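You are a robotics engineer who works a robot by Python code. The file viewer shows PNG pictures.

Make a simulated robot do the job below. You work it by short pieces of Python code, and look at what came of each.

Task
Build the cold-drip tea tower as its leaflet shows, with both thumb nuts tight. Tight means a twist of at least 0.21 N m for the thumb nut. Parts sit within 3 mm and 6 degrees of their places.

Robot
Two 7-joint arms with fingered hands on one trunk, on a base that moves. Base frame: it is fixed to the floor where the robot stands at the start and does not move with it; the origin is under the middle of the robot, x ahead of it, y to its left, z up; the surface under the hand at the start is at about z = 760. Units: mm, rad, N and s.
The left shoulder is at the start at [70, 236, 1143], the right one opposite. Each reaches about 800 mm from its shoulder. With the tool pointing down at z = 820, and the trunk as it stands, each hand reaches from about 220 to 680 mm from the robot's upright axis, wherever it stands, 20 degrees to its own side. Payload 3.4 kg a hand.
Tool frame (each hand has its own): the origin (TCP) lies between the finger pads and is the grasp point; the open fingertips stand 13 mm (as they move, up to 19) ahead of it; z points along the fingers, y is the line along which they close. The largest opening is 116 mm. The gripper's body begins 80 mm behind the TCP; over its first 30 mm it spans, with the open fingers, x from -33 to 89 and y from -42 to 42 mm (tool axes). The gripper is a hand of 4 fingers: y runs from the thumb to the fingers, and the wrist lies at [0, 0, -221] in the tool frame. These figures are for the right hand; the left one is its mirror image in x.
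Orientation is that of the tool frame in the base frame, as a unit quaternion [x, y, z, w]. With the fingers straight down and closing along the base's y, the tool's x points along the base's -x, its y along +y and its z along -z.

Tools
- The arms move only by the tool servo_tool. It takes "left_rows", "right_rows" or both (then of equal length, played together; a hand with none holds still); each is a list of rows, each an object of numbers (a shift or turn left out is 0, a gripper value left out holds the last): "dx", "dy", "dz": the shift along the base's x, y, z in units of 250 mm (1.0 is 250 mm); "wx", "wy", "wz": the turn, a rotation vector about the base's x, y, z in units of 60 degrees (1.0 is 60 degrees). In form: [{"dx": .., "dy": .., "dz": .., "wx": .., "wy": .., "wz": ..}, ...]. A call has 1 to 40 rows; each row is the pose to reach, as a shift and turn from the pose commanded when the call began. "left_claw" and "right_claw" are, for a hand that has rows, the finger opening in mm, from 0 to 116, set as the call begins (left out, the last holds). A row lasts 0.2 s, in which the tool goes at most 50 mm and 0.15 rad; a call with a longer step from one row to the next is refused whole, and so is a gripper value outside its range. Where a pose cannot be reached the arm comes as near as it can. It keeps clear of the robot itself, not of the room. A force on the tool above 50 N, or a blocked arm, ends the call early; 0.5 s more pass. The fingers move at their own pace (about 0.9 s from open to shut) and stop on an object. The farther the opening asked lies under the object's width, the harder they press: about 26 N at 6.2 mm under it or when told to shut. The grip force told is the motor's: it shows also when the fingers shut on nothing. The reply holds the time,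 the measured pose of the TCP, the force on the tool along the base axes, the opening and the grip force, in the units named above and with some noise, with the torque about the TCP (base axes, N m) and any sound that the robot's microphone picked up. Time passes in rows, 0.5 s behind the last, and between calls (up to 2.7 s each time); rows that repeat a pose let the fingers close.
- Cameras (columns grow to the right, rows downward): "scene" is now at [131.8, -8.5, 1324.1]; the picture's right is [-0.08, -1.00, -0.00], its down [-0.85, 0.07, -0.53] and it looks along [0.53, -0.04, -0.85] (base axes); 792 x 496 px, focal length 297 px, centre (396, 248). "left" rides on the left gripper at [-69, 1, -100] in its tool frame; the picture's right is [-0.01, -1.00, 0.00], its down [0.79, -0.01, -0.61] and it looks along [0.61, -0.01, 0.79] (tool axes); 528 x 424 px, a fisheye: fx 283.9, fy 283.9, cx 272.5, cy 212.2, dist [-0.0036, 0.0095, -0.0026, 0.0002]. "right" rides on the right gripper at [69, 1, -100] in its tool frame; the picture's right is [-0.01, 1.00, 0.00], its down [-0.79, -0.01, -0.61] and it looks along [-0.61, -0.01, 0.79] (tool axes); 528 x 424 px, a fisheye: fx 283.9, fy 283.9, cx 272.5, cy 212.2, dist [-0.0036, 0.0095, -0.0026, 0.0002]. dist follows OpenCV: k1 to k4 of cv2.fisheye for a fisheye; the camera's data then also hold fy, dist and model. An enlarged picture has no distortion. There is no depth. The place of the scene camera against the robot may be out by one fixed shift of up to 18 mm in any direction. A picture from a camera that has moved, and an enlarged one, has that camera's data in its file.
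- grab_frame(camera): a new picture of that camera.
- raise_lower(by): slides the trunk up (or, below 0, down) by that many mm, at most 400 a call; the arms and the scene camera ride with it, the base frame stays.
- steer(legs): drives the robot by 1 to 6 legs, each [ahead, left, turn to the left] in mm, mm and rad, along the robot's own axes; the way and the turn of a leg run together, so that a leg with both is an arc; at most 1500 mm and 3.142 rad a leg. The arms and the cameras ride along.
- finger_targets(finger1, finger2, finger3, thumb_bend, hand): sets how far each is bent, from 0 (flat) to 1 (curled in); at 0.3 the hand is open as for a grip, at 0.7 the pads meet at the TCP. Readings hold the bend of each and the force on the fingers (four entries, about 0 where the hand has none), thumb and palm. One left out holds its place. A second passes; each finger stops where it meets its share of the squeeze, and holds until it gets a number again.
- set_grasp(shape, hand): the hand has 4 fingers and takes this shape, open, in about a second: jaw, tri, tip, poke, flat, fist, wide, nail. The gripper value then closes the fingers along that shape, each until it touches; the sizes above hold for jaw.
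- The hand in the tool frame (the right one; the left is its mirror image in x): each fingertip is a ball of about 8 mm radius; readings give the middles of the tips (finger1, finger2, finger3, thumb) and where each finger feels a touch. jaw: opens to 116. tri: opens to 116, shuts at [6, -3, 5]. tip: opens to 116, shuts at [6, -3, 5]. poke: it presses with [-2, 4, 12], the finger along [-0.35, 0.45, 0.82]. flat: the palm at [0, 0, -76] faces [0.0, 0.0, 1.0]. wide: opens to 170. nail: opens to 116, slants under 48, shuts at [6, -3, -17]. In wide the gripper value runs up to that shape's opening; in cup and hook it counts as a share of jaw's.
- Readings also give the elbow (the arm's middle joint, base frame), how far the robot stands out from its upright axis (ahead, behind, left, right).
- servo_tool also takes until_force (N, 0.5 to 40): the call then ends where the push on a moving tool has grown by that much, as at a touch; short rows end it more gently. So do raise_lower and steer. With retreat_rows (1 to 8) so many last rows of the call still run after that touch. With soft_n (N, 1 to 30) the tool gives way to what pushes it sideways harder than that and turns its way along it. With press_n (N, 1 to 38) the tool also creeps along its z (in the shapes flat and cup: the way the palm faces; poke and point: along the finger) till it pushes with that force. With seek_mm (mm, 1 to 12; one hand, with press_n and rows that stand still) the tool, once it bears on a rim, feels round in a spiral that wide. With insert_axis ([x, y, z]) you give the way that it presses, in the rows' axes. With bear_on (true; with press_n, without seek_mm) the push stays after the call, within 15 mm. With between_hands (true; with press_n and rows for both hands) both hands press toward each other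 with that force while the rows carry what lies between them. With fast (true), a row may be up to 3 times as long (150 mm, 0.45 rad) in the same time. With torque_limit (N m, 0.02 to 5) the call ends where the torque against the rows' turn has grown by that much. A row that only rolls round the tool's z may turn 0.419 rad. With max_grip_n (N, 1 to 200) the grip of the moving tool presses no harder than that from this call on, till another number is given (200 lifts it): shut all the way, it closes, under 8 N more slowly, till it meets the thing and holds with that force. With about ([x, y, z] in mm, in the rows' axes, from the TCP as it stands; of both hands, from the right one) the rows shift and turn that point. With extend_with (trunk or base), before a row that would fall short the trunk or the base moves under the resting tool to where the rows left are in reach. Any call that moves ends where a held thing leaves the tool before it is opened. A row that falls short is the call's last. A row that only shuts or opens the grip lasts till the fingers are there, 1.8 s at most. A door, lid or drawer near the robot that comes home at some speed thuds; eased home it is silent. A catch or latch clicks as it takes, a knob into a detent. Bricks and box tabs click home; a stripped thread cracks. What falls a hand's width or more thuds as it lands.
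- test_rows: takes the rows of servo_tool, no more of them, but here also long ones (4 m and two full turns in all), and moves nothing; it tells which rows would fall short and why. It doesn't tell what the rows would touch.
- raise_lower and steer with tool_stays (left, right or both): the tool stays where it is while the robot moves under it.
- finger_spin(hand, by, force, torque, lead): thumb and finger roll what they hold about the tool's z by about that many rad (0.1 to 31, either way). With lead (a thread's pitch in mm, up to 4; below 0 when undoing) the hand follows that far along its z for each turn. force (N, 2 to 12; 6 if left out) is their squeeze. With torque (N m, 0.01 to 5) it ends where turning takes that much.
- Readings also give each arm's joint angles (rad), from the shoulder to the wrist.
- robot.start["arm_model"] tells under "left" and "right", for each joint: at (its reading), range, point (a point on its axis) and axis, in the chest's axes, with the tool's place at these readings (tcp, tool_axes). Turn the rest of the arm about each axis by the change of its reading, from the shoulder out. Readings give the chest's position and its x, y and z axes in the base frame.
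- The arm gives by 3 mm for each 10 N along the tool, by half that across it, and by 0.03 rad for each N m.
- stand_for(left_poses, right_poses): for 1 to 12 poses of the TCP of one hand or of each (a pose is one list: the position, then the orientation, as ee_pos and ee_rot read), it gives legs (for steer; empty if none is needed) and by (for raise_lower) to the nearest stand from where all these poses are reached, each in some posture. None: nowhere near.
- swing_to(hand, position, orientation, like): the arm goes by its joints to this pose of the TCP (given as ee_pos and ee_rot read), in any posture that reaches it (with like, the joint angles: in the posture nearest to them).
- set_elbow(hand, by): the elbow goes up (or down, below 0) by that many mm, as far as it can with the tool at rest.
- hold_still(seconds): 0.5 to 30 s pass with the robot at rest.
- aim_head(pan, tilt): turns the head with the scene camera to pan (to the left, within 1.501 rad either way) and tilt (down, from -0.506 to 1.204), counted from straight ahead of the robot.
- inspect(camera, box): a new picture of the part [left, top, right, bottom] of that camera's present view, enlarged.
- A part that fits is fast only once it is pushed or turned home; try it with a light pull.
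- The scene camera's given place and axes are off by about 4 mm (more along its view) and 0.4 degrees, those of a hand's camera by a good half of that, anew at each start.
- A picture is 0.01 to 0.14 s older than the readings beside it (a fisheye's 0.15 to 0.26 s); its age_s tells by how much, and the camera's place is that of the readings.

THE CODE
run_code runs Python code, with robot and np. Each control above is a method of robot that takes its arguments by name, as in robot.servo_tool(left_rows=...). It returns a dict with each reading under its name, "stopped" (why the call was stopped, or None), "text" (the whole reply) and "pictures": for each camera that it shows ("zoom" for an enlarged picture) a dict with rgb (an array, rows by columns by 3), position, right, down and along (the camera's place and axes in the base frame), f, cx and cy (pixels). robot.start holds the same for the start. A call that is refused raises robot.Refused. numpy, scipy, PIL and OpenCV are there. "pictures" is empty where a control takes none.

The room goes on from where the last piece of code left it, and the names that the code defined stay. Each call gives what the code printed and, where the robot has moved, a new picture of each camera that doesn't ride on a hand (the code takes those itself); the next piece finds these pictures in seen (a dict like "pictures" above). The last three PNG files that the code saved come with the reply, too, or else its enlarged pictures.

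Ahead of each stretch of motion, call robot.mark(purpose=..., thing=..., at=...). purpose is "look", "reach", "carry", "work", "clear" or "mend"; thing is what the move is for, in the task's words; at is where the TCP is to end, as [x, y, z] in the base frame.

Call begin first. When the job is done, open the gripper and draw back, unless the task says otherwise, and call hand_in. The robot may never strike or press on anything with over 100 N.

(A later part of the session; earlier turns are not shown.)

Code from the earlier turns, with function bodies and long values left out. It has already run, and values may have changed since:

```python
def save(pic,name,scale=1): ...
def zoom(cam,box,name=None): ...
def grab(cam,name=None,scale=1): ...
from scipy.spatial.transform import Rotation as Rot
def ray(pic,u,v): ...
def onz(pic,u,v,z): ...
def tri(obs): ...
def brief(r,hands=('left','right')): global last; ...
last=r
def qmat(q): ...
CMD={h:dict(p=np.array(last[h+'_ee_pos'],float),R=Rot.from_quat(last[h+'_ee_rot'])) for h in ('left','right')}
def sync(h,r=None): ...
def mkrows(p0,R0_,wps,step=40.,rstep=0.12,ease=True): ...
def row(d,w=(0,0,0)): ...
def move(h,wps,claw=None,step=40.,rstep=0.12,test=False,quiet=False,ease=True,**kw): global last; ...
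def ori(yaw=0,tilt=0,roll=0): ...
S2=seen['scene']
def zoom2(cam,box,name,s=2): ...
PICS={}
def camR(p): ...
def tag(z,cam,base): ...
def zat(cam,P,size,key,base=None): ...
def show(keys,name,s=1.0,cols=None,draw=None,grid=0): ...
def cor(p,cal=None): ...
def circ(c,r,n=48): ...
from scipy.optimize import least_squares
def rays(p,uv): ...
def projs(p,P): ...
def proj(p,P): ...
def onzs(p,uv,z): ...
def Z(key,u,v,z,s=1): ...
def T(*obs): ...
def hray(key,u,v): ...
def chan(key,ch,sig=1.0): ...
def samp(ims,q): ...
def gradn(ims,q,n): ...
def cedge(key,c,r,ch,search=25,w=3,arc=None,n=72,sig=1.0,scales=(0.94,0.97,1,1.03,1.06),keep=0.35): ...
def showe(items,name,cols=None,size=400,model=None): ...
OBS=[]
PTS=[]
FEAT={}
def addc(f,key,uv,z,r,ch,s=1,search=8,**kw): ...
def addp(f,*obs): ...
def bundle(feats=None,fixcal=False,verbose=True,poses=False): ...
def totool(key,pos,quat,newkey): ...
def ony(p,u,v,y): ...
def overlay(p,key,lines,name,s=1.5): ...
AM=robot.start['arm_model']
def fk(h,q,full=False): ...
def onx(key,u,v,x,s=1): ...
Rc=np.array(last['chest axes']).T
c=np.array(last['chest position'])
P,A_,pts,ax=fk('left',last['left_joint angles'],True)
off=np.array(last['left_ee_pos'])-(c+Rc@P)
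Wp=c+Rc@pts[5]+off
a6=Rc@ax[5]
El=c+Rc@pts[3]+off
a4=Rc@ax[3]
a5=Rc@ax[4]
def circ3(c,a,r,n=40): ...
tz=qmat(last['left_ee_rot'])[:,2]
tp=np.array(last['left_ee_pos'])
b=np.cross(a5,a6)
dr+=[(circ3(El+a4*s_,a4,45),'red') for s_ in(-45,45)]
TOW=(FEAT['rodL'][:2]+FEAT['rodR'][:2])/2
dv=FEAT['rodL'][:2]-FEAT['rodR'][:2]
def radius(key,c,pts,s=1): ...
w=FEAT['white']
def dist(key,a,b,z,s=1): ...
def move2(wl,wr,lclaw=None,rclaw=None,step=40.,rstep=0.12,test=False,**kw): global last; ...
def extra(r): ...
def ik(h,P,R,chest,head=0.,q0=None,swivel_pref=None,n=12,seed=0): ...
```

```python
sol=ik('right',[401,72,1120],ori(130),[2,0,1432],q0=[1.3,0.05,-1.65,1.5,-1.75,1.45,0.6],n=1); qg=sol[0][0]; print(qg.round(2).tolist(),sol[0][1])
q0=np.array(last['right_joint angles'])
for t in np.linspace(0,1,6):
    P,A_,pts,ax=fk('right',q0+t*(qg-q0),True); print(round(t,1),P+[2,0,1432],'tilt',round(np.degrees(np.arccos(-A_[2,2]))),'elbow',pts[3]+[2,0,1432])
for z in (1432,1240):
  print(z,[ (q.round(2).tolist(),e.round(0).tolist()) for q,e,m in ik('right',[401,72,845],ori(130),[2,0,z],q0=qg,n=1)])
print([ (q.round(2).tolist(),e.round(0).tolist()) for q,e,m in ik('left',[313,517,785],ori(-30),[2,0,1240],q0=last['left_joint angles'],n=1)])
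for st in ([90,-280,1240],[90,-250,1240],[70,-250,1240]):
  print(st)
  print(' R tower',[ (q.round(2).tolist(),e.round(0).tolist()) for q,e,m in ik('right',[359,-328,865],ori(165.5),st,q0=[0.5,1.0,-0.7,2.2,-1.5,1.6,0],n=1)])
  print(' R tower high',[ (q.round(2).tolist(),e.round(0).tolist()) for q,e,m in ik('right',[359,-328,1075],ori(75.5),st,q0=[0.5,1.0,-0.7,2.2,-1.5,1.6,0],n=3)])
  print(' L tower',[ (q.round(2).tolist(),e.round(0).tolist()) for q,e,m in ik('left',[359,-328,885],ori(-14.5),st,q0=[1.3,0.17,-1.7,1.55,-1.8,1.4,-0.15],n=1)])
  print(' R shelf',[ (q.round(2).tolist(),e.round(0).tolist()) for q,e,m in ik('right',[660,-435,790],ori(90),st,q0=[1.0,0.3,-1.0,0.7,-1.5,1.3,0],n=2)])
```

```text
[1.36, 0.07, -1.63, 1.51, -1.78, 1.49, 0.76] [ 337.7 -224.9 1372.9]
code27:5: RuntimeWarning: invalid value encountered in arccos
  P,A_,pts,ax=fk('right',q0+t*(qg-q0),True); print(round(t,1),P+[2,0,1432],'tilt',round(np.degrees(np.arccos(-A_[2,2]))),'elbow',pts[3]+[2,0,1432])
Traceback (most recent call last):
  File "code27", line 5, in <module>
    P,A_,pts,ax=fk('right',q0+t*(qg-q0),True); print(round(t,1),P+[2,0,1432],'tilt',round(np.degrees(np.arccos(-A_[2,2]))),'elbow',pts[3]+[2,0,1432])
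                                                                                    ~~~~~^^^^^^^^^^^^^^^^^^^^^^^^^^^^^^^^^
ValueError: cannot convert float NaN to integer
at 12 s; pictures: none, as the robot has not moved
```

```python
for t in np.linspace(0,1,6):
    P,A_,pts,ax=fk('right',q0+t*(qg-q0),True); print(round(t,1),P+[2,0,1432],'tilt',round(np.degrees(np.arccos(min(1,-A_[2,2])))),'elbow',pts[3]+[2,0,1432])
def pik(tag_,*a,**k): print(tag_,[ (q.round(2).tolist(),e.round(0).tolist()) for q,e,m in ik(*a,**k)])
pik('R carafe','right',[401,72,845],ori(130),[2,0,1240],q0=qg,n=1)
pik('L funnel','left',[313,517,785],ori(-30),[2,0,1240],q0=last['left_joint angles'],n=1)
for st in ([90,-280,1240],[70,-250,1240]):
  print(st)
  pik(' R tower','right',[359,-328,865],ori(165.5),st,q0=[0.5,1.0,-0.7,2.2,-1.5,1.6,0],n=1)
  pik(' R tower high','right',[359,-328,1075],ori(75.5),st,q0=[0.5,1.0,-0.7,2.2,-1.5,1.6,0],n=3)
  pik(' L tower','left',[359,-328,885],ori(-14.5),st,q0=[1.3,0.17,-1.7,1.55,-1.8,1.4,-0.15],n=1)
  pik(' L tower high','left',[359,-328,1075],ori(-14.5),st,q0=[1.3,0.17,-1.7,1.55,-1.8,1.4,-0.15],n=1)
  pik(' R shelf','right',[660,-435,790],ori(90),st,q0=[1.0,0.3,-1.0,0.7,-1.5,1.3,0],n=2)
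```

```text
0.0 [ 340.  -340.9 1308.3] tilt 0 elbow [  95.8 -507.3 1453.3]
0.2 [ 376.2 -303.1 1249. ] tilt 17 elbow [ 120.7 -497.3 1370.5]
0.4 [ 409.3 -208.3 1200.9] tilt 28 elbow [ 179.1 -456.5 1313.1]
0.6 [ 418.1  -85.5 1172.8] tilt 30 elbow [ 250.  -390.9 1296.5]
0.8 [ 402.1   18.7 1149.1] tilt 20 elbow [ 309.1 -310.1 1321. ]
1.0 [ 399.   72. 1120.] tilt 0 elbow [ 337.7 -224.9 1372.9]
R carafe [([1.23, 0.03, -1.74, 1.38, -1.88, 1.34, 0.72], [326.0, -214.0, 1144.0])]
L funnel [([1.19, 1.56, -1.96, 1.64, -1.64, 0.8, -1.99], [92.0, 511.0, 1219.0])]
[90, -280, 1240]
 R tower [([0.63, 0.52, -1.33, 2.2, -2.38, 1.79, 0.17], [312.0, -626.0, 1042.0])]
 R tower high [([1.26, 0.42, -1.13, 2.34, -1.56, 1.99, 2.12], [409.0, -602.0, 1174.0]), ([2.3, 0.47, -1.92, 2.34, -1.06, 1.16, 1.91], [355.0, -613.0, 1404.0])]
 L tower [([1.28, 0.13, -1.79, 1.94, -1.94, 1.45, 0.04], [419.0, -33.0, 1154.0])]
 L tower high [([1.59, 0.13, -1.41, 2.03, -1.47, 1.71, 0.09], [432.0, -36.0, 1251.0])]
 R shelf [([1.05, 0.25, -1.33, 0.77, -2.0, 1.28, 0.52], [396.0, -556.0, 1111.0]), ([1.4, 0.17, -2.27, 0.77, -1.12, 0.96, 0.52], [424.0, -539.0, 1176.0])]
[70, -250, 1240]
 R tower [([0.62, 0.62, -1.26, 2.21, -2.35, 1.75, 0.07], [283.0, -622.0, 1052.0])]
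 R tower high [([1.24, 0.55, -1.08, 2.36, -1.56, 1.99, 1.99], [375.0, -606.0, 1173.0]), ([2.32, 0.58, -2.0, 2.36, -1.08, 1.19, 1.79], [322.0, -613.0, 1398.0])]
 L tower [([1.27, 0.04, -1.76, 1.79, -1.91, 1.44, -0.03], [398.0, -30.0, 1154.0])]
 L tower high [([1.59, 0.03, -1.41, 1.87, -1.5, 1.72, 0.02], [412.0, -32.0, 1251.0])]
 R shelf [([1.09, 0.19, -1.34, 0.55, -1.94, 1.24, 0.36], [383.0, -510.0, 1120.0]), ([1.32, 0.15, -2.2, 0.55, -1.1, 1.03, 0.35], [399.0, -502.0, 1158.0])]
at 12 s; pictures: none, as the robot has not moved
```

```python
def ctl(name,**k):
    global last
    r=getattr(robot,name)(**k); last=r; brief(r); extra(r); return r
robot.mark(purpose='reach',thing='white funnel (step 3)',at=[313,517,870])
move('left',[([313,517,1060],ori(-15))],claw=76)
robot.mark(purpose='reach',thing='carafe with the orange band (step 2)',at=[401,72,930])
ctl('swing_to',hand='right',position=[401,72,1120],orientation=ori(130).as_quat().tolist(),like=qg.tolist())
r=ctl('raise_lower',by=-190)
sync('left');sync('right')
print(r['text'])
L3=grab('left');R3=grab('right');PICS['L3']=tag(L3,'left',L3);PICS['R3']=tag(R3,'right',R3)
show(['L3','R3'],'z1.png',1.5)
```

```text
t 14.3 stopped: None
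  left pos [312.1, 517.5, 1060.4] rot [0.131, 0.991, -0.005, 0.003] F [-0.1, 0.3, -0.1] T [0.04, -0.02, 0.01] w 73.9 gf 0.0 elbow [45.7, 510.5, 1431.0]
  base [-0.5, 0.2, -0.0] trunk [-939.0, 1.0]
   > left joints allow a turn about the tool's z of: [1.222, -4.712]
t 17.2 stopped: None
  left pos [312.3, 517.9, 1060.2] rot [0.131, 0.991, -0.003, 0.002] F [-1.0, -0.6, 0.4] T [0.02, -0.01, -0.03] w 73.9 gf 0.0 elbow [42.6, 511.3, 1434.0]
  right pos [403.0, 73.0, 1119.3] rot [0.906, -0.424, -0.002, 0.0] F [0.2, 1.4, 0.3] T [-0.01, -0.02, -0.02] w 116.1 gf 0.0 elbow [338.0, -225.9, 1371.0]
  base [-0.5, 0.2, -0.0] trunk [-939.0, 1.0]
t 20.2 stopped: None
  left pos [311.8, 518.6, 869.6] rot [0.131, 0.991, -0.003, 0.003] F [-1.0, 0.1, -0.3] T [0.01, 0.0, -0.03] w 73.9 gf 0.0 elbow [45.2, 508.6, 1242.3]
  right pos [402.1, 73.9, 930.2] rot [0.906, -0.424, -0.001, -0.002] F [-0.3, 0.5, 0.2] T [-0.02, 0.01, -0.02] w 116.1 gf 0.0 elbow [339.8, -227.5, 1183.4]
  base [-0.5, 0.2, -0.0] trunk [-749.0, 191.0]
time: 20.2
left_ee_pos: [311.8, 518.6, 869.6]
left_ee_rot: [0.131, 0.991, -0.003, 0.003]
left_wrist_force: [-1.0, 0.1, -0.3]
left_torque: [0.01, 0.0, -0.03]
left_grip_width: 73.9
left_gripper_force: 0.0
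left_shape: jaw
left_bend: [0.44, 0.44, 0.44, 0.45]
left_finger forces: [0.1, 0.1, 0.0, 0.0, 0.0, 0.0]
left_fingertips: [[-19.0, 46.3, 5.3], [18.9, 45.3, 4.8], [19.3, -45.8, 3.7], [-19.3, -45.0, 3.8]]
left_joint angles: [1.328, 1.768, -1.84, 1.829, -1.656, 1.063, -1.758]
left_elbow: [45.2, 508.6, 1242.3]
right_ee_pos: [402.1, 73.9, 930.2]
right_ee_rot: [0.906, -0.424, -0.001, -0.002]
right_wrist_force: [-0.3, 0.5, 0.2]
right_torque: [-0.02, 0.01, -0.02]
right_grip_width: 116.1
right_gripper_force: 0.0
right_shape: jaw
right_bend: [0.3, 0.3, 0.3, 0.3]
right_finger forces: [0.1, 0.1, 0.0, 0.0, 0.0, 0.0]
right_fingertips: [[19.6, 65.3, 5.8], [-19.0, 65.5, 4.8], [-19.6, -66.4, 4.9], [18.6, -66.6, 5.1]]
right_joint angles: [1.363, 0.07, -1.632, 1.515, -1.777, 1.482, 0.763]
right_elbow: [339.8, -227.5, 1183.4]
trunk travel left (down, up): [-749.0, 191.0]
robot x, y, heading: [-0.5, 0.2, -0.0]
stands out: [477.0, 263.0, 592.0, 294.0]
chest position: [2.9, 3.3, 1242.4]
chest axes: [[1.0, 0.0, -0.0022], [0.0, 1.0, -0.0022], [0.0022, 0.0022, 1.0]]
head pan, tilt: [0.55, 0.951]
at 20 s; pictures: scene, z1.png
```

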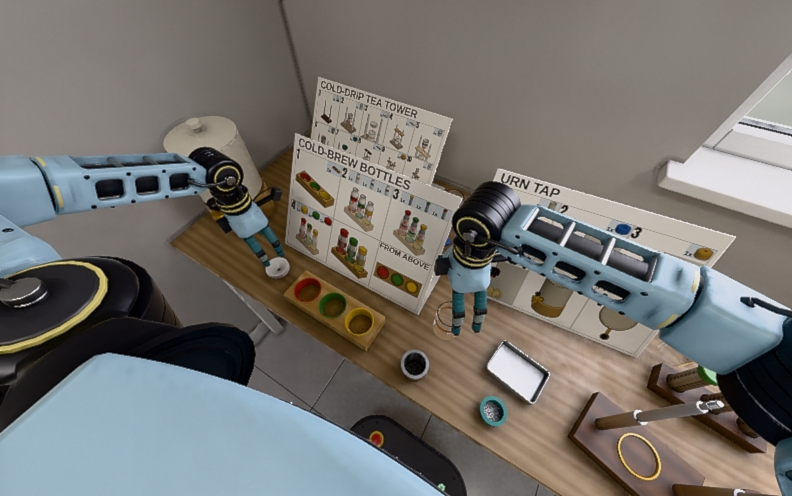

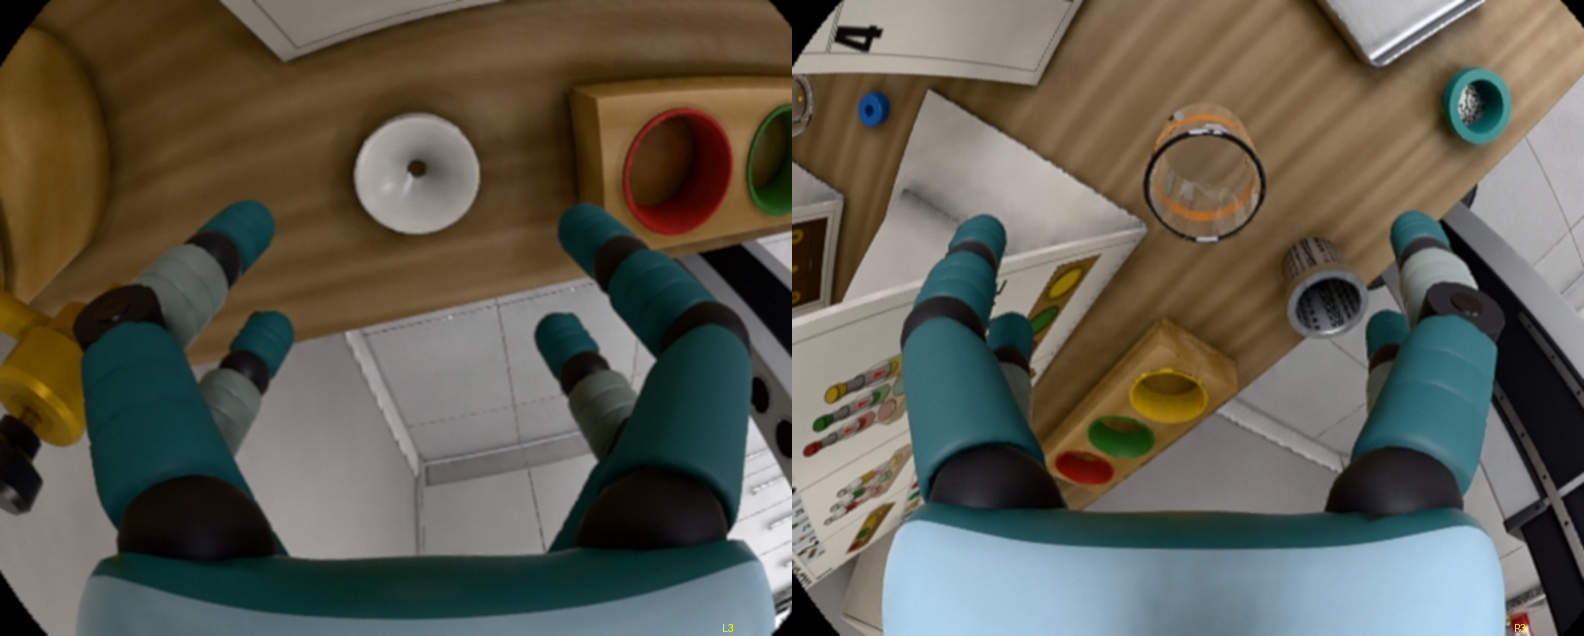

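```python
S3=seen['scene'];PICS['S3']=tag(S3,'scene',S3)
OBS[:]=[o for o in OBS if o[0]!='lid']; PTS[:]=[p for p in PTS if not(p[0]=='NL' and p[1]=='S0c')]
SC=tuple(np.arange(0.96,1.05,0.02))
def auto(f,cam,key,ch,base=None,mult=3.2,**kw):
    c=FEAT[f]; zat(cam,c[:3],c[3]*mult*(1.6 if cam=='scene' else 1),key,base)
    kw.setdefault('search',22);kw.setdefault('w',4);kw.setdefault('scales',SC);kw.setdefault('sig',1.3)
    return addc(f,key,None,c[2],c[3],ch,**kw)
it=[auto('white','left','L3white','b',L3),auto('orange','right','R3orange','dark',R3),auto('teal','right','R3teal','teal',R3),auto('basket','right','R3basket','b',R3),
    auto('teal','scene','S3teal','teal',S3),auto('basket','scene','S3basket','b',S3),auto('ring','scene','S3ring','lum',S3)]
showe(it,'z1.png',4,380)
bundle()
print('tap',Z('L3',70,400,850,1.5),T(('L3',15,465,1.5),('S2',248,249)))
```

```text
scene [-1.9  1.3 -4.3] [-0.07, 0.05, 0.0] sd [1.2 2.6 4.1] [0.08, 0.08, 0.08]
left [-2.8  0.3  7.7] [-0.42, 0.09, 0.25] sd [1.3 1.1 1.1] [0.09, 0.13, 0.12]
right [-0.5  3.4 -2.5] [0.17, 0.14, 0.04] sd [0.7 1.  1.2] [0.08, 0.1, 0.08]
shift [ 6.8 -5.5  5.8]
ring [ 357.9 -328.3  789.9   34.4] sd [0.7 0.5 1.8] {'S2tower': 0.18, 'R1tower': 0.32, 'R0': 0.76, 'S0c': 0.34, 'S3ring': 0.26}
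teal [291.9 -82.6 781.1  26.1] sd [0.4 0.4 1.4] {'S2teal': 0.24, 'R1teal': 0.25, 'L0': 1.12, 'S0': 0.73, 'R3teal': 0.27, 'S3teal': 0.12}
basket [280.2  88.7 814.7  28.1] sd [0.5 0.5 1.4] {'S2basket': 0.13, 'R1basket': 0.26, 'L1': 0.44, 'S0': 0.64, 'R3basket': 0.15, 'S3basket': 0.19}
white [313.3 517.3 777.4  28.9] sd [0.7 0.9 1.7] {'S2white': 0.2, 'L2white': 0.24, 'L1': 1.19, 'L3white': 0.18}
orange [400.8  71.8 844.2  28.6] sd [0.5 0.5 1.5] {'S2orange': 0.39, 'R1orange': 0.6, 'L0': 0.7, 'R3orange': 0.33}
blue [709.9 211.2 853.8  28.9] sd [1.2 0.7 2.1] {'S2blue': 0.13, 'L2blue': 0.18}
rodL [ 375.2 -262.7 1039.    -0. ] sd [0.7 0.5 1.7] {'R1tower': 0.22, 'S2tower': 0.11, 'S0c': 0.5}
rodR [ 341.4 -394.6 1039.6    0. ] sd [0.8 0.8 1.6] {'R1tower': 0.23, 'S0c': 0.67, 'R0': 0.35}
NL [ 328.6 -223.9  786.5   -0. ] sd [0.7 0.6 2.3] {'R1tower': 0.18, 'S2tower': 0.27, 'R0': 0.66}
FL [ 433.3 -250.4  783.8    0. ] sd [1.  0.8 2.6] {'R1tower': 0.33, 'S2tower': 0.36, 'S0c': 1.0, 'R0': 1.7}
lidhole [ 384.7 -518.3  779.6    0. ] sd [1.  1.2 2.7] {'R1lid': 0.1, 'S0c': 0.31, 'R0': 1.23}
needle [ 283.1 -504.7  877.8    0. ] sd [0.8 1.  2.3] {'R1needle': 0.13, 'S0c': 0.78, 'R0': 1.24}
lsR [ 683.  -505.   784.3   -0. ] sd [2.  1.7 3. ] {'R1shelves': 0.15, 'S2shelves': 0.13, 'S0c': 0.85}
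dsR [ 772.8 -503.2  785.2    0. ] sd [2.6 2.  3.5] {'R1shelves': 0.08, 'S2shelves': 0.08}
dsC [ 771.  -435.   785.6    0. ] sd [2.4 1.6 3.2] {'R1shelves': 0.1, 'S2shelves': 0.1}
bottlesTR [ 546.1  145.4 1022.2    0. ] sd [2.2 1.  2.9] {'S2blue': 0.12, 'S0a': 0.44}
tap [283.8 720.9 850. ] (array([321.7, 657.2, 924.6]), [5.3, 5.3])
at 20 s; pictures: z1.png
```

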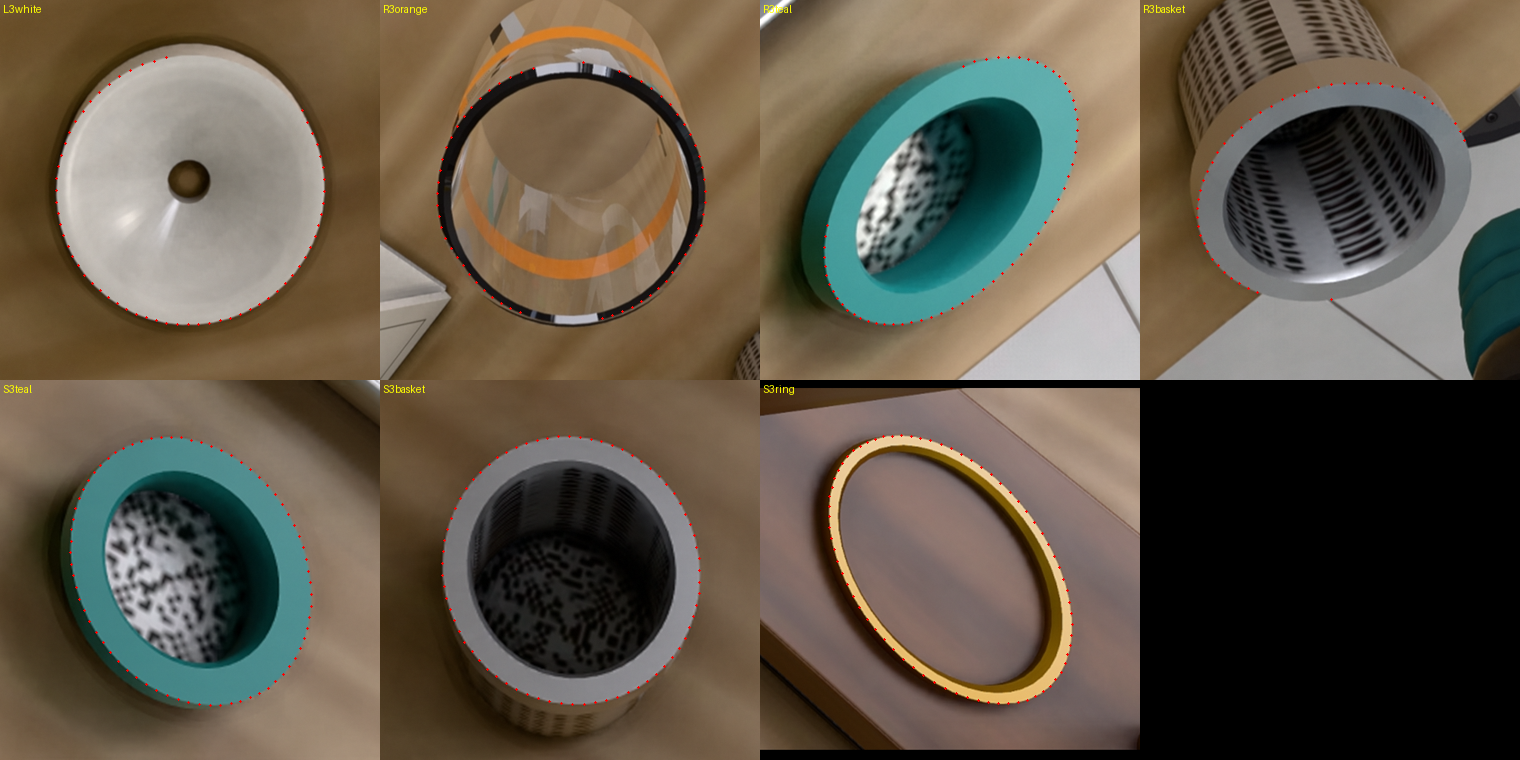

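```python
def tipsW(h,r=None):
    r=r or last; return np.array(r[h+'_ee_pos'])+np.array(r[h+'_fingertips'])@qmat(r[h+'_ee_rot']).T
def ball(p,c,r=8):
    o=cor(p)['position']; d=c-o; D=np.linalg.norm(d); return circ3(c-d/D*r*r/D,d,r*np.sqrt(1-r*r/D/D))
dr=[]
for h,b,k in(('left',L3,'L3'),('right',R3,'R3')):
    for i,t in enumerate(tipsW(h)):
        zat(h,t,40,f'{k}tip{i}',b); dr.append((ball(PICS[k],t),'red'))
show([f'{k}tip{i}' for k in('L3','R3') for i in range(4)],'z1.png',0.7,4,draw=dr)
```

```text
at 20 s; pictures: z1.png
```

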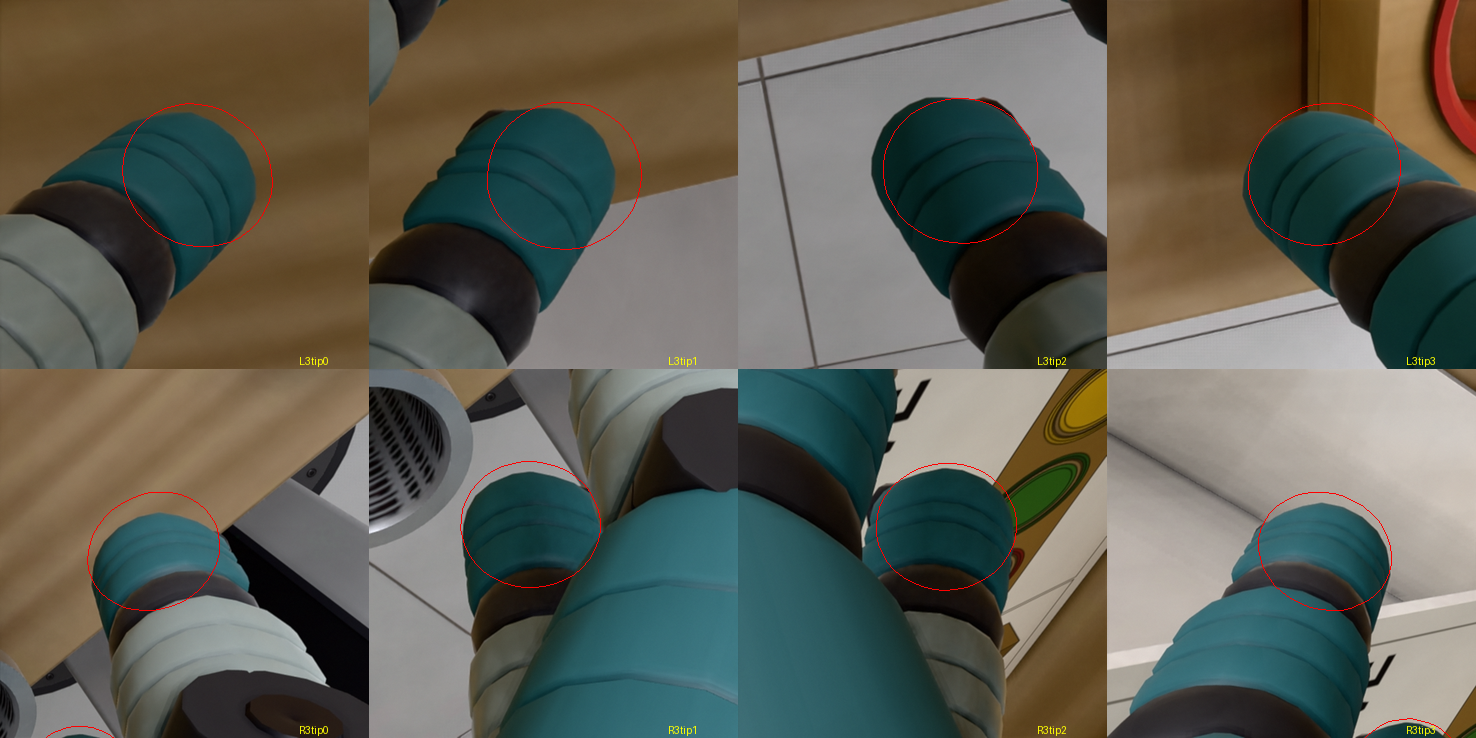

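```python
robot.mark(purpose='reach',thing='carafe with the orange band and white funnel',at=[400.8,71.8,831])
r=move2([([313.3,517.6,777.5],ori(-15))],[([400.8,71.8,831],ori(130))],rclaw=72,step=25)
def hands(h,r=None):
    r=r or last; print(' ',h,'tips',r[h+'_fingertips'],'forces',r[h+'_finger forces'],'bend',r[h+'_bend'])
hands('left');hands('right')
L4=grab('left');R4=grab('right');PICS['L4']=tag(L4,'left',L4);PICS['R4']=tag(R4,'right',R4)
show(['L4','R4'],'z1.png',1.5,draw=[(circ(FEAT['white'][:3],29),'red'),(circ(FEAT['orange'][:3],28.6),'red')])
```

```text
t 22.5 stopped: None
  left pos [313.8, 517.0, 776.9] rot [0.131, 0.991, -0.001, -0.002] F [0.0, 0.0, -0.3] T [0.04, 0.0, -0.06] w 74.0 gf 0.1 elbow [99.5, 505.3, 1217.7]
  right pos [399.9, 70.5, 831.0] rot [0.906, -0.423, 0.001, 0.003] F [-0.2, 0.5, 1.1] T [-0.03, 0.02, -0.01] w 72.5 gf 0.0 elbow [323.0, -216.2, 1139.9]
  base [-0.5, 0.2, -0.0] trunk [-749.0, 191.0]
   > left joints allow a turn about the tool's z of: [1.222, -4.712]
   > right joints allow a turn about the tool's z of: [2.793, -3.665]
  left tips [[-19.0, 46.3, 5.3], [18.9, 45.3, 4.8], [19.3, -45.8, 3.7], [-19.3, -45.0, 3.8]] forces [0.0, 0.1, 0.0, 0.0, 0.1, 0.1] bend [0.44, 0.44, 0.44, 0.45]
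  right tips [[19.0, 43.9, 4.5], [-19.2, 43.5, 5.2], [-18.8, -44.5, 4.8], [18.3, -44.0, 5.6]] forces [0.0, 0.0, 0.1, 0.0, 0.0, 0.0] bend [0.45, 0.45, 0.45, 0.44]
at 22 s; pictures: scene, z1.png
```

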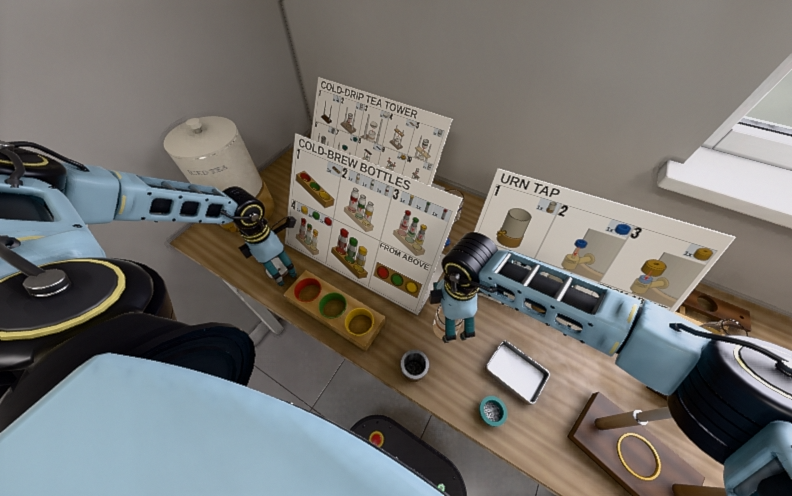

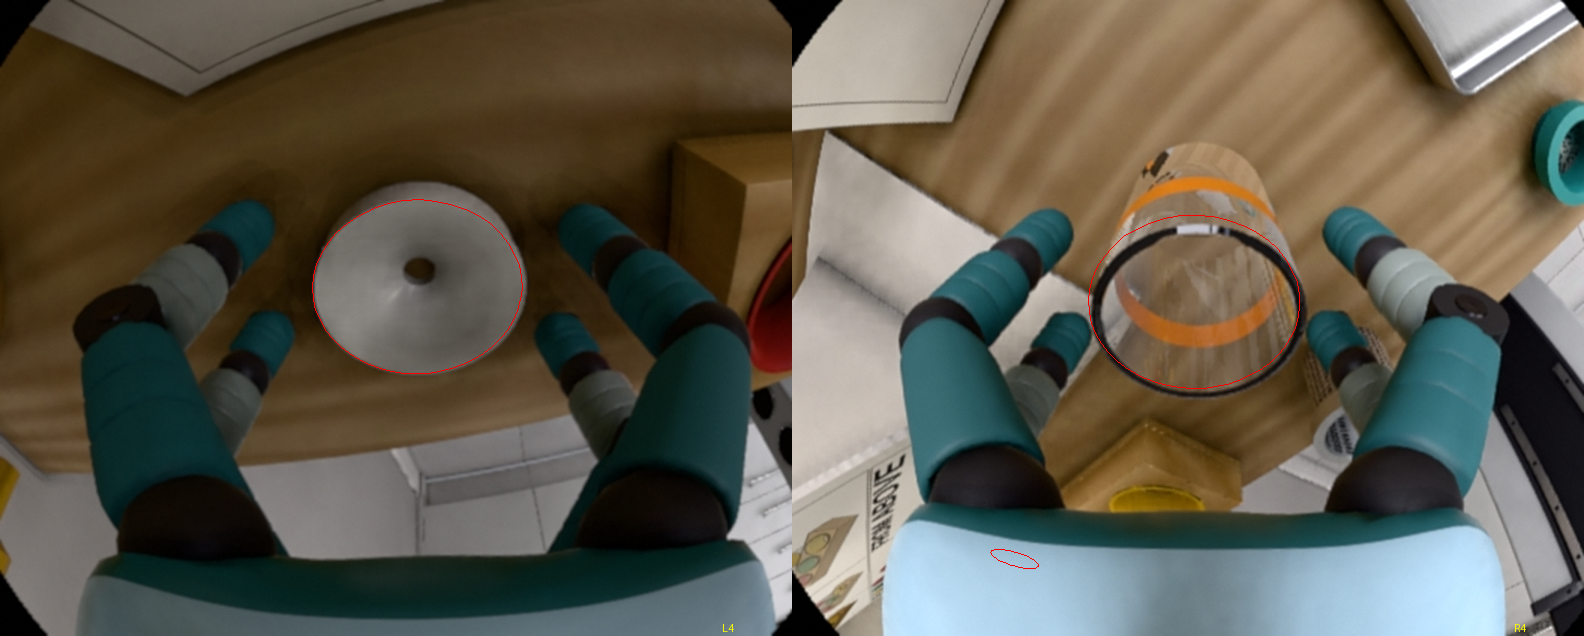

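```python
L4=grab('left');R4=grab('right');PICS['L4']=tag(L4,'left',L4);PICS['R4']=tag(R4,'right',R4)
print(R4['position'],L4['position'])
it=[auto('white','left','L4white','b',L4),auto('orange','right','R4orange','dark',R4,search=30)]
showe(it,'z1.png',2,500)
bundle(verbose=['white','orange','ring','teal','basket','rodL','rodR'])
```

```text
[442.9  17.3 932. ] [383.3 499.  878.5]
scene [-1.6  1.9 -5.6] [-0.01, 0.01, 0.04] sd [1.2 2.9 4.5] [0.08, 0.07, 0.08]
left [-3.4  0.2  7.2] [-0.42, 0.17, 0.25] sd [0.8 1.  1. ] [0.08, 0.08, 0.08]
right [-1.5  2.5 -1.3] [0.07, 0.33, 0.13] sd [0.7 0.9 1.1] [0.07, 0.09, 0.09]
shift [ 8.6 -5.3  4.1]
ring [ 358.7 -327.5  789.5   34.4] sd [0.6 0.5 1.7] {'S2tower': 0.24, 'R1tower': 0.26, 'R0': 0.92, 'S0c': 0.4, 'S3ring': 0.27}
teal [292.7 -81.9 781.6  26.1] sd [0.3 0.4 1.4] {'S2teal': 0.29, 'R1teal': 0.23, 'L0': 1.08, 'S0': 0.69, 'R3teal': 0.4, 'S3teal': 0.18}
basket [281.   88.8 815.1  28. ] sd [0.4 0.4 1.3] {'S2basket': 0.13, 'R1basket': 0.45, 'L1': 0.53, 'S0': 0.66, 'R3basket': 0.27, 'S3basket': 0.14}
white [314.2 516.9 779.   28.9] sd [0.7 0.7 1.4] {'S2white': 0.24, 'L2white': 0.18, 'L1': 1.36, 'L3white': 0.49, 'L4white': 0.32}
orange [400.9  71.3 847.4  28.1] sd [0.5 0.5 1.3] {'S2orange': 0.76, 'R1orange': 0.8, 'L0': 0.74, 'R3orange': 0.99, 'R4orange': 0.49}
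rodL [ 375.9 -262.4 1038.2    0. ] sd [0.7 0.5 1.6] {'R1tower': 0.07, 'S2tower': 0.17, 'S0c': 0.51}
rodR [ 341.9 -394.8 1038.1    0. ] sd [0.8 0.7 1.5] {'R1tower': 0.21, 'S0c': 0.17, 'R0': 0.1}
at 22 s; pictures: z1.png
```

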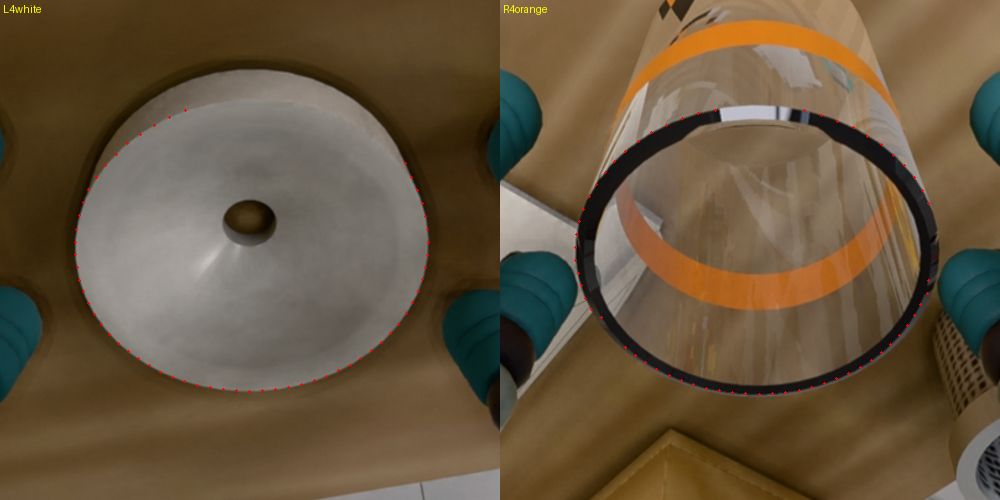

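```python
r=ctl('servo_tool',left_rows=[row([0,0,0])],right_rows=[row([0,0,0])],left_claw=0,right_claw=0,max_grip_n=12)
hands('left');hands('right')
L5=grab('left');R5=grab('right');PICS['L5']=tag(L5,'left',L5);PICS['R5']=tag(R5,'right',R5)
show(['L5','R5'],'z1.png',1.5)
```

```text
t 24.5 stopped: None
  left pos [313.9, 517.1, 776.6] rot [0.131, 0.991, -0.001, -0.002] F [0.0, 0.5, 0.7] T [-0.01, 0.01, 0.01] w 40.5 gf 11.8 elbow [99.5, 505.3, 1217.7]
  right pos [400.3, 70.2, 830.7] rot [0.906, -0.423, 0.001, 0.003] F [-0.1, -0.5, -0.5] T [-0.02, 0.0, -0.01] w 42.6 gf 12.0 elbow [323.0, -216.2, 1139.9]
  base [-0.5, 0.2, -0.0] trunk [-749.0, 191.0]
   > left joints allow a turn about the tool's z of: [1.222, -4.712]
   > right joints allow a turn about the tool's z of: [2.793, -3.665]
  left tips [[-18.4, 27.8, 5.2], [18.8, 30.5, 4.6], [19.0, -29.4, 3.7], [-19.8, -26.9, 4.0]] forces [10.7, 11.3, 10.5, 0.0, 10.8, 0.0] bend [0.56, 0.55, 0.56, 0.56]
  right tips [[19.3, 28.1, 4.1], [-18.7, 28.3, 4.1], [-19.1, -28.4, 4.1], [19.5, -28.5, 4.0]] forces [11.4, 9.8, 11.4, 0.1, 9.4, 0.1] bend [0.56, 0.56, 0.56, 0.55]
at 25 s; pictures: scene, z1.png
```

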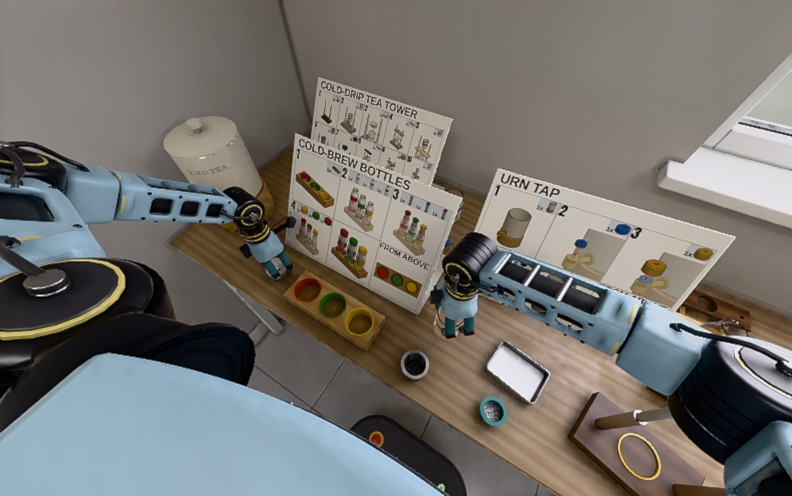

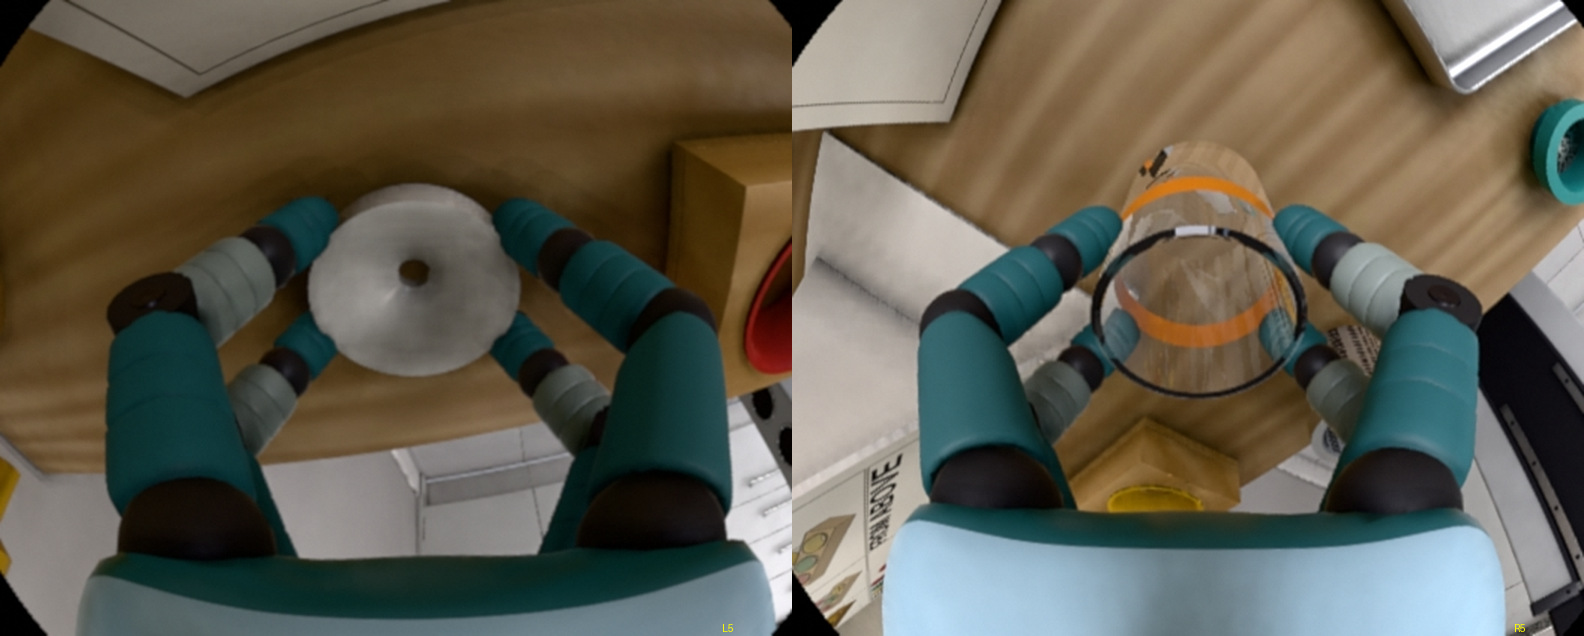

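```python
def tipcircle(h,r=None):
    t=np.array((r or last)[h+'_fingertips']); A=np.c_[2*t[:,:2],np.ones(4)]; s=np.linalg.lstsq(A,(t[:,:2]**2).sum(1),rcond=None)[0]
    return s[:2],np.sqrt(s[2]+s[:2]@s[:2])
def intool(key,h,r=None):
    r=r or last; return totool(key,r[h+'_ee_pos'],r[h+'_ee_rot'],0)
print(tipcircle('left'),tipcircle('right'))
Q=intool('R5','right')
def onx_(p,u,v,x):
    o,d=rays(p,[(u,v)]); return o+d[0]*(x-o[0])/d[0,0]
print('knuckle bolt',onx_(Q,(1443-792)/1.5,295/1.5,29),'outer edge',onx_(Q,(1481-792)/1.5,315/1.5,22))
wl=[([314,517,830],None),([270,300,1075],ori(-14.5))]
wr=[([400,71,880],None),([269,-48,1135],ori(165.5))]
move2(wl,wr,test=True)
```

```text
(array([1.8, 0.2]), np.float64(34.46188940432279)) (array([ 0.2, -0.2]), np.float64(34.19168049820756))
knuckle bolt [ 29.   43.8 -45.2] outer edge [ 22.  58. -42.]
left hand would fall short: row 10, 11, 12 (row 10: joint 4 at its end (1 is at the shoulder); short by 22.0 mm and 0.0 rad; the last pose is in reach with the trunk moved by -50.0 mm; with extend_with the robot looks for a place from which the rows are in reach)
left fingertips at the last pose, as now bent (base frame): [[295.0, 321.0, 1070.0], [259.0, 332.0, 1070.0], [244.0, 275.0, 1071.0], [281.0, 268.0, 1071.0]]
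right fingertips at the last pose, as now bent (base frame): [[279.0, -82.0, 1131.0], [243.0, -72.0, 1131.0], [256.0, -18.0, 1131.0], [293.0, -27.0, 1131.0]]
at 25 s; pictures: scene
```

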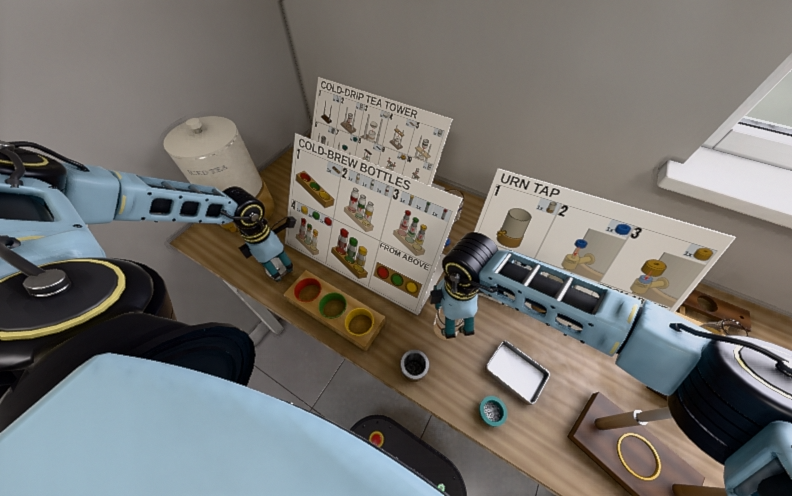

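```python
wl=[([314,517,830],None),([320,280,1075],ori(-14.5))]
r=move2(wl,wr,test=True)
if 'every row' in r['text']:
    robot.mark(purpose='carry',thing='carafe with the orange band (and funnel) to the tower stand',at=[359,-328,1135])
    move2(wl,wr)
    ctl('steer',legs=[[90,-280,0]])
    r=ctl('aim_head',pan=-0.1,tilt=1.1)
    sync('left');sync('right');hands('left');hands('right'); print(r['text'])
    L6=grab('left');R6=grab('right');PICS['L6']=tag(L6,'left',L6);PICS['R6']=tag(R6,'right',R6)
    show(['L6','R6'],'z1.png',1.5,draw=[(circ(FEAT['ring'][:3],34.4),'red'),([FEAT['rodL'][:3]],'red'),([FEAT['rodR'][:3]],'red')])
```

```text
every row is in reach
left fingertips at the last pose, as now bent (base frame): [[345.0, 301.0, 1070.0], [309.0, 312.0, 1070.0], [294.0, 255.0, 1071.0], [331.0, 248.0, 1071.0]]
right fingertips at the last pose, as now bent (base frame): [[279.0, -82.0, 1131.0], [243.0, -72.0, 1131.0], [256.0, -18.0, 1131.0], [293.0, -27.0, 1131.0]]
t 25.9 stopped: stopped in row 5 (left hand): the held thing left the tool; the commanded pose is now the measured one
  left pos [315.8, 491.6, 852.9] rot [0.131, 0.991, -0.002, -0.001] F [0.3, -0.7, -0.4] T [0.02, 0.01, 0.0] w 14.5 gf 0.1 elbow [54.9, 511.4, 1241.7]
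  right pos [388.3, 60.4, 902.3] rot [0.919, -0.395, 0.004, 0.002] F [0.7, -0.3, -1.4] T [-0.08, 0.0, -0.02] w 42.6 gf 12.3 elbow [337.0, -240.1, 1175.1]
  base [-0.5, 0.2, -0.0] trunk [-750.0, 190.0]
   > left joints allow a turn about the tool's z of: [1.222, -4.538]
   > right joints allow a turn about the tool's z of: [2.793, -3.665]
   > stopped in row 5 (left hand): the held thing left the tool; the commanded pose is now the measured one
t 28.4 stopped: None
  left pos [406.7, 212.7, 856.8] rot [0.133, 0.991, 0.001, -0.001] F [0.1, 0.1, 0.3] T [-0.02, -0.02, 0.02] w 0.0 gf 12.3 elbow [141.7, 232.5, 1237.5]
  right pos [477.5, -222.3, 901.7] rot [0.919, -0.395, 0.004, 0.0] F [-0.6, -0.3, -1.0] T [0.0, 0.02, 0.01] w 42.6 gf 11.8 elbow [424.4, -518.3, 1171.9]
  base [90.0, -276.8, -0.002] trunk [-746.0, 194.0]
t 29.8 stopped: None
  left pos [403.6, 213.6, 854.1] rot [0.133, 0.991, 0.0, 0.0] F [-0.5, 0.5, -0.1] T [0.01, 0.02, -0.04] w 0.0 gf 11.9 elbow [141.7, 232.5, 1237.5]
  right pos [477.1, -221.1, 901.5] rot [0.919, -0.395, 0.004, 0.0] F [-0.1, 0.4, -1.0] T [-0.03, 0.0, -0.04] w 42.6 gf 11.8 elbow [424.4, -518.3, 1171.9]
  base [90.0, -276.8, -0.002] trunk [-746.0, 194.0]
  left tips [[-18.9, 5.2, 4.5], [18.7, 6.0, 3.6], [19.2, -5.2, 4.1], [-19.4, -6.4, 4.0]] forces [0.0, 0.0, 0.1, 0.1, 0.1, 0.0] bend [0.71, 0.71, 0.71, 0.7]
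  right tips [[19.3, 28.1, 4.1], [-18.7, 28.3, 4.1], [-19.1, -28.4, 4.1], [18.8, -29.4, 3.9]] forces [11.3, 10.2, 12.0, 0.1, 10.3, 0.1] bend [0.56, 0.56, 0.56, 0.55]
time: 29.8
left_ee_pos: [403.6, 213.6, 854.1]
left_ee_rot: [0.133, 0.991, 0.0, 0.0]
left_wrist_force: [-0.5, 0.5, -0.1]
left_torque: [0.01, 0.02, -0.04]
left_grip_width: 0.0
left_gripper_force: 11.9
left_shape: jaw
left_bend: [0.71, 0.71, 0.71, 0.7]
left_finger forces: [0.0, 0.0, 0.1, 0.1, 0.1, 0.0]
left_fingertips: [[-18.9, 5.2, 4.5], [18.7, 6.0, 3.6], [19.2, -5.2, 4.1], [-19.4, -6.4, 4.0]]
left_joint angles: [1.253, 1.724, -1.812, 1.885, -1.712, 1.03, -1.639]
left_elbow: [141.7, 232.5, 1237.5]
right_ee_pos: [477.1, -221.1, 901.5]
right_ee_rot: [0.919, -0.395, 0.004, 0.0]
right_wrist_force: [-0.1, 0.4, -1.0]
right_torque: [-0.03, 0.0, -0.04]
right_grip_width: 42.6
right_gripper_force: 11.8
right_shape: jaw
right_bend: [0.56, 0.56, 0.56, 0.55]
right_finger forces: [11.3, 10.2, 12.0, 0.1, 10.3, 0.1]
right_fingertips: [[19.3, 28.1, 4.1], [-18.7, 28.3, 4.1], [-19.1, -28.4, 4.1], [18.8, -29.4, 3.9]]
right_touch: [[15.3, 23.0, 3.9], [-14.7, 23.7, 4.4], [-16.3, -24.3, 4.2], [15.3, -23.9, 3.9]]
right_joint angles: [1.332, 0.12, -1.684, 1.595, -1.824, 1.44, 0.747]
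right_elbow: [424.4, -518.3, 1171.9]
trunk travel left (down, up): [-746.0, 194.0]
robot x, y, heading: [90.0, -276.8, -0.002]
stands out: [460.0, 263.0, 569.0, 300.0]
chest position: [91.7, -275.0, 1239.5]
chest axes: [[1.0, -0.0011, -0.0022], [0.0011, 1.0, -0.0019], [0.0022, 0.0019, 1.0]]
head pan, tilt: [-0.101, 1.1]
at 30 s; pictures: scene, z1.png
```

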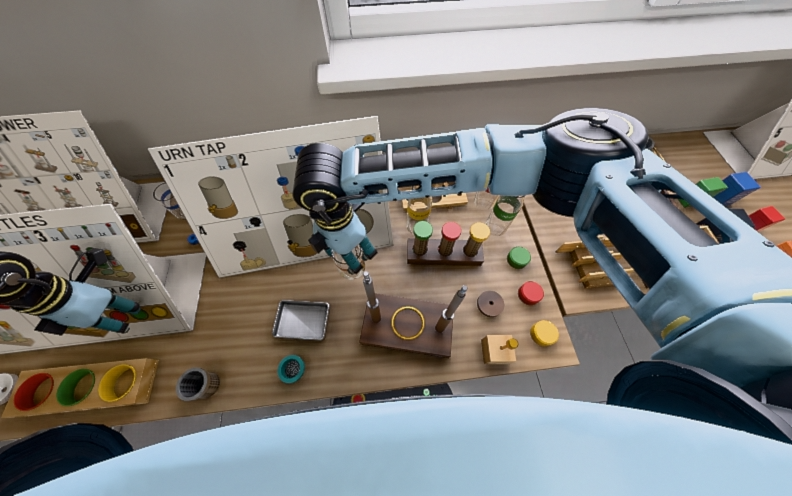

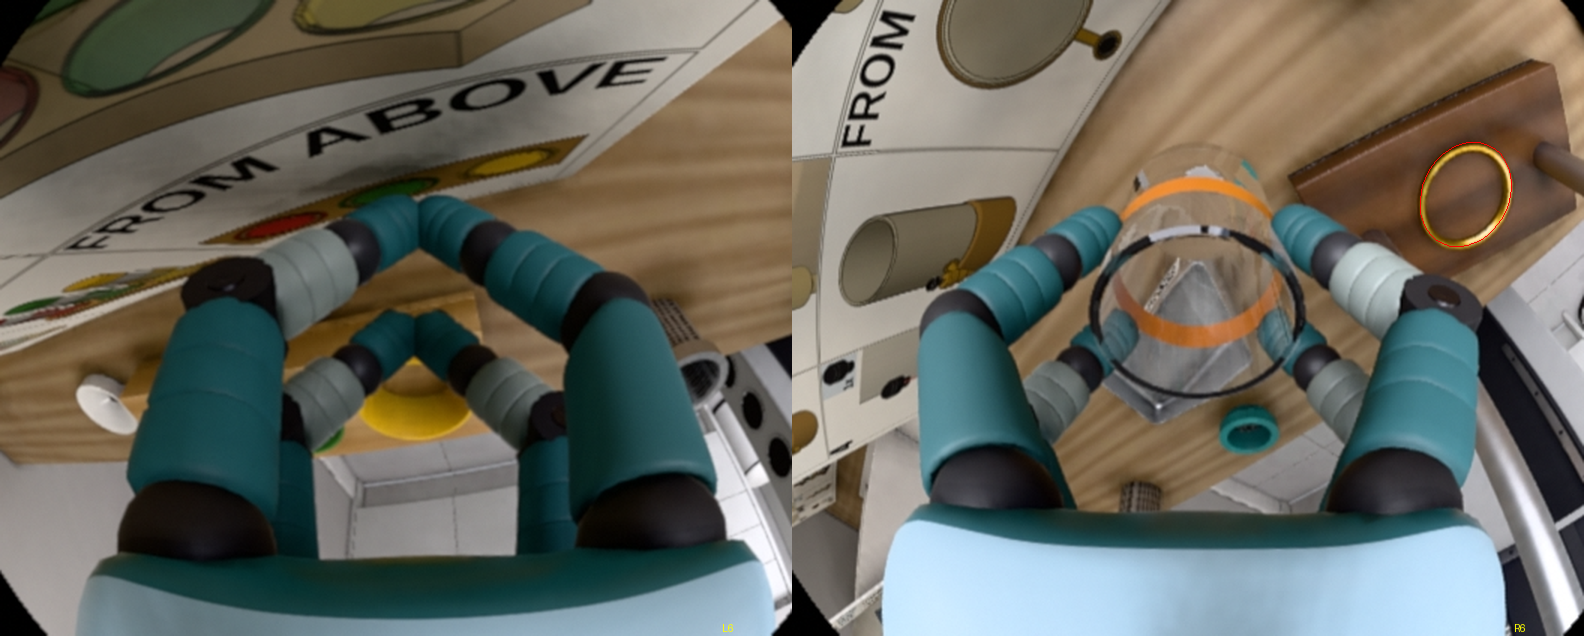

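```python
S6=grab('scene');PICS['S6']=tag(S6,'scene',S6)
L6=grab('left');R6=grab('right');PICS['L6']=tag(L6,'left',L6);PICS['R6']=tag(R6,'right',R6)
zat('left',[314,517,772],130,'L6white',L6)
PICS['S6white']=tag(zoom('scene',[0,350,110,420]),'scene',S6)
dr=[(circ(FEAT['white'][:3],29),'red')]
show(['L6white','S6white'],'z1.png',1,2,draw=dr,grid=100)
P_=[[546.1,145.4,1022.2],[395.6,143.3,760],[386.7,568.7,760],[665.7,116.7,1024.2],[712.5,-302.1,1021.4],[516.7,102.1,760],[559.7,-318,760],[339.2,435.9,795],[259.2,437.2,795],[258.7,198.4,795],FEAT['rodL'][:3],FEAT['rodR'][:3],FEAT['NL'][:3],FEAT['needle'][:3]]
show(['S6'],'z2.png',2,draw=[([p],'red') for p in P_]+[(circ(FEAT[f][:3],FEAT[f][3]),'red') for f in('ring','teal','basket')])
```

```text
at 30 s; pictures: z1.png, z2.png
```

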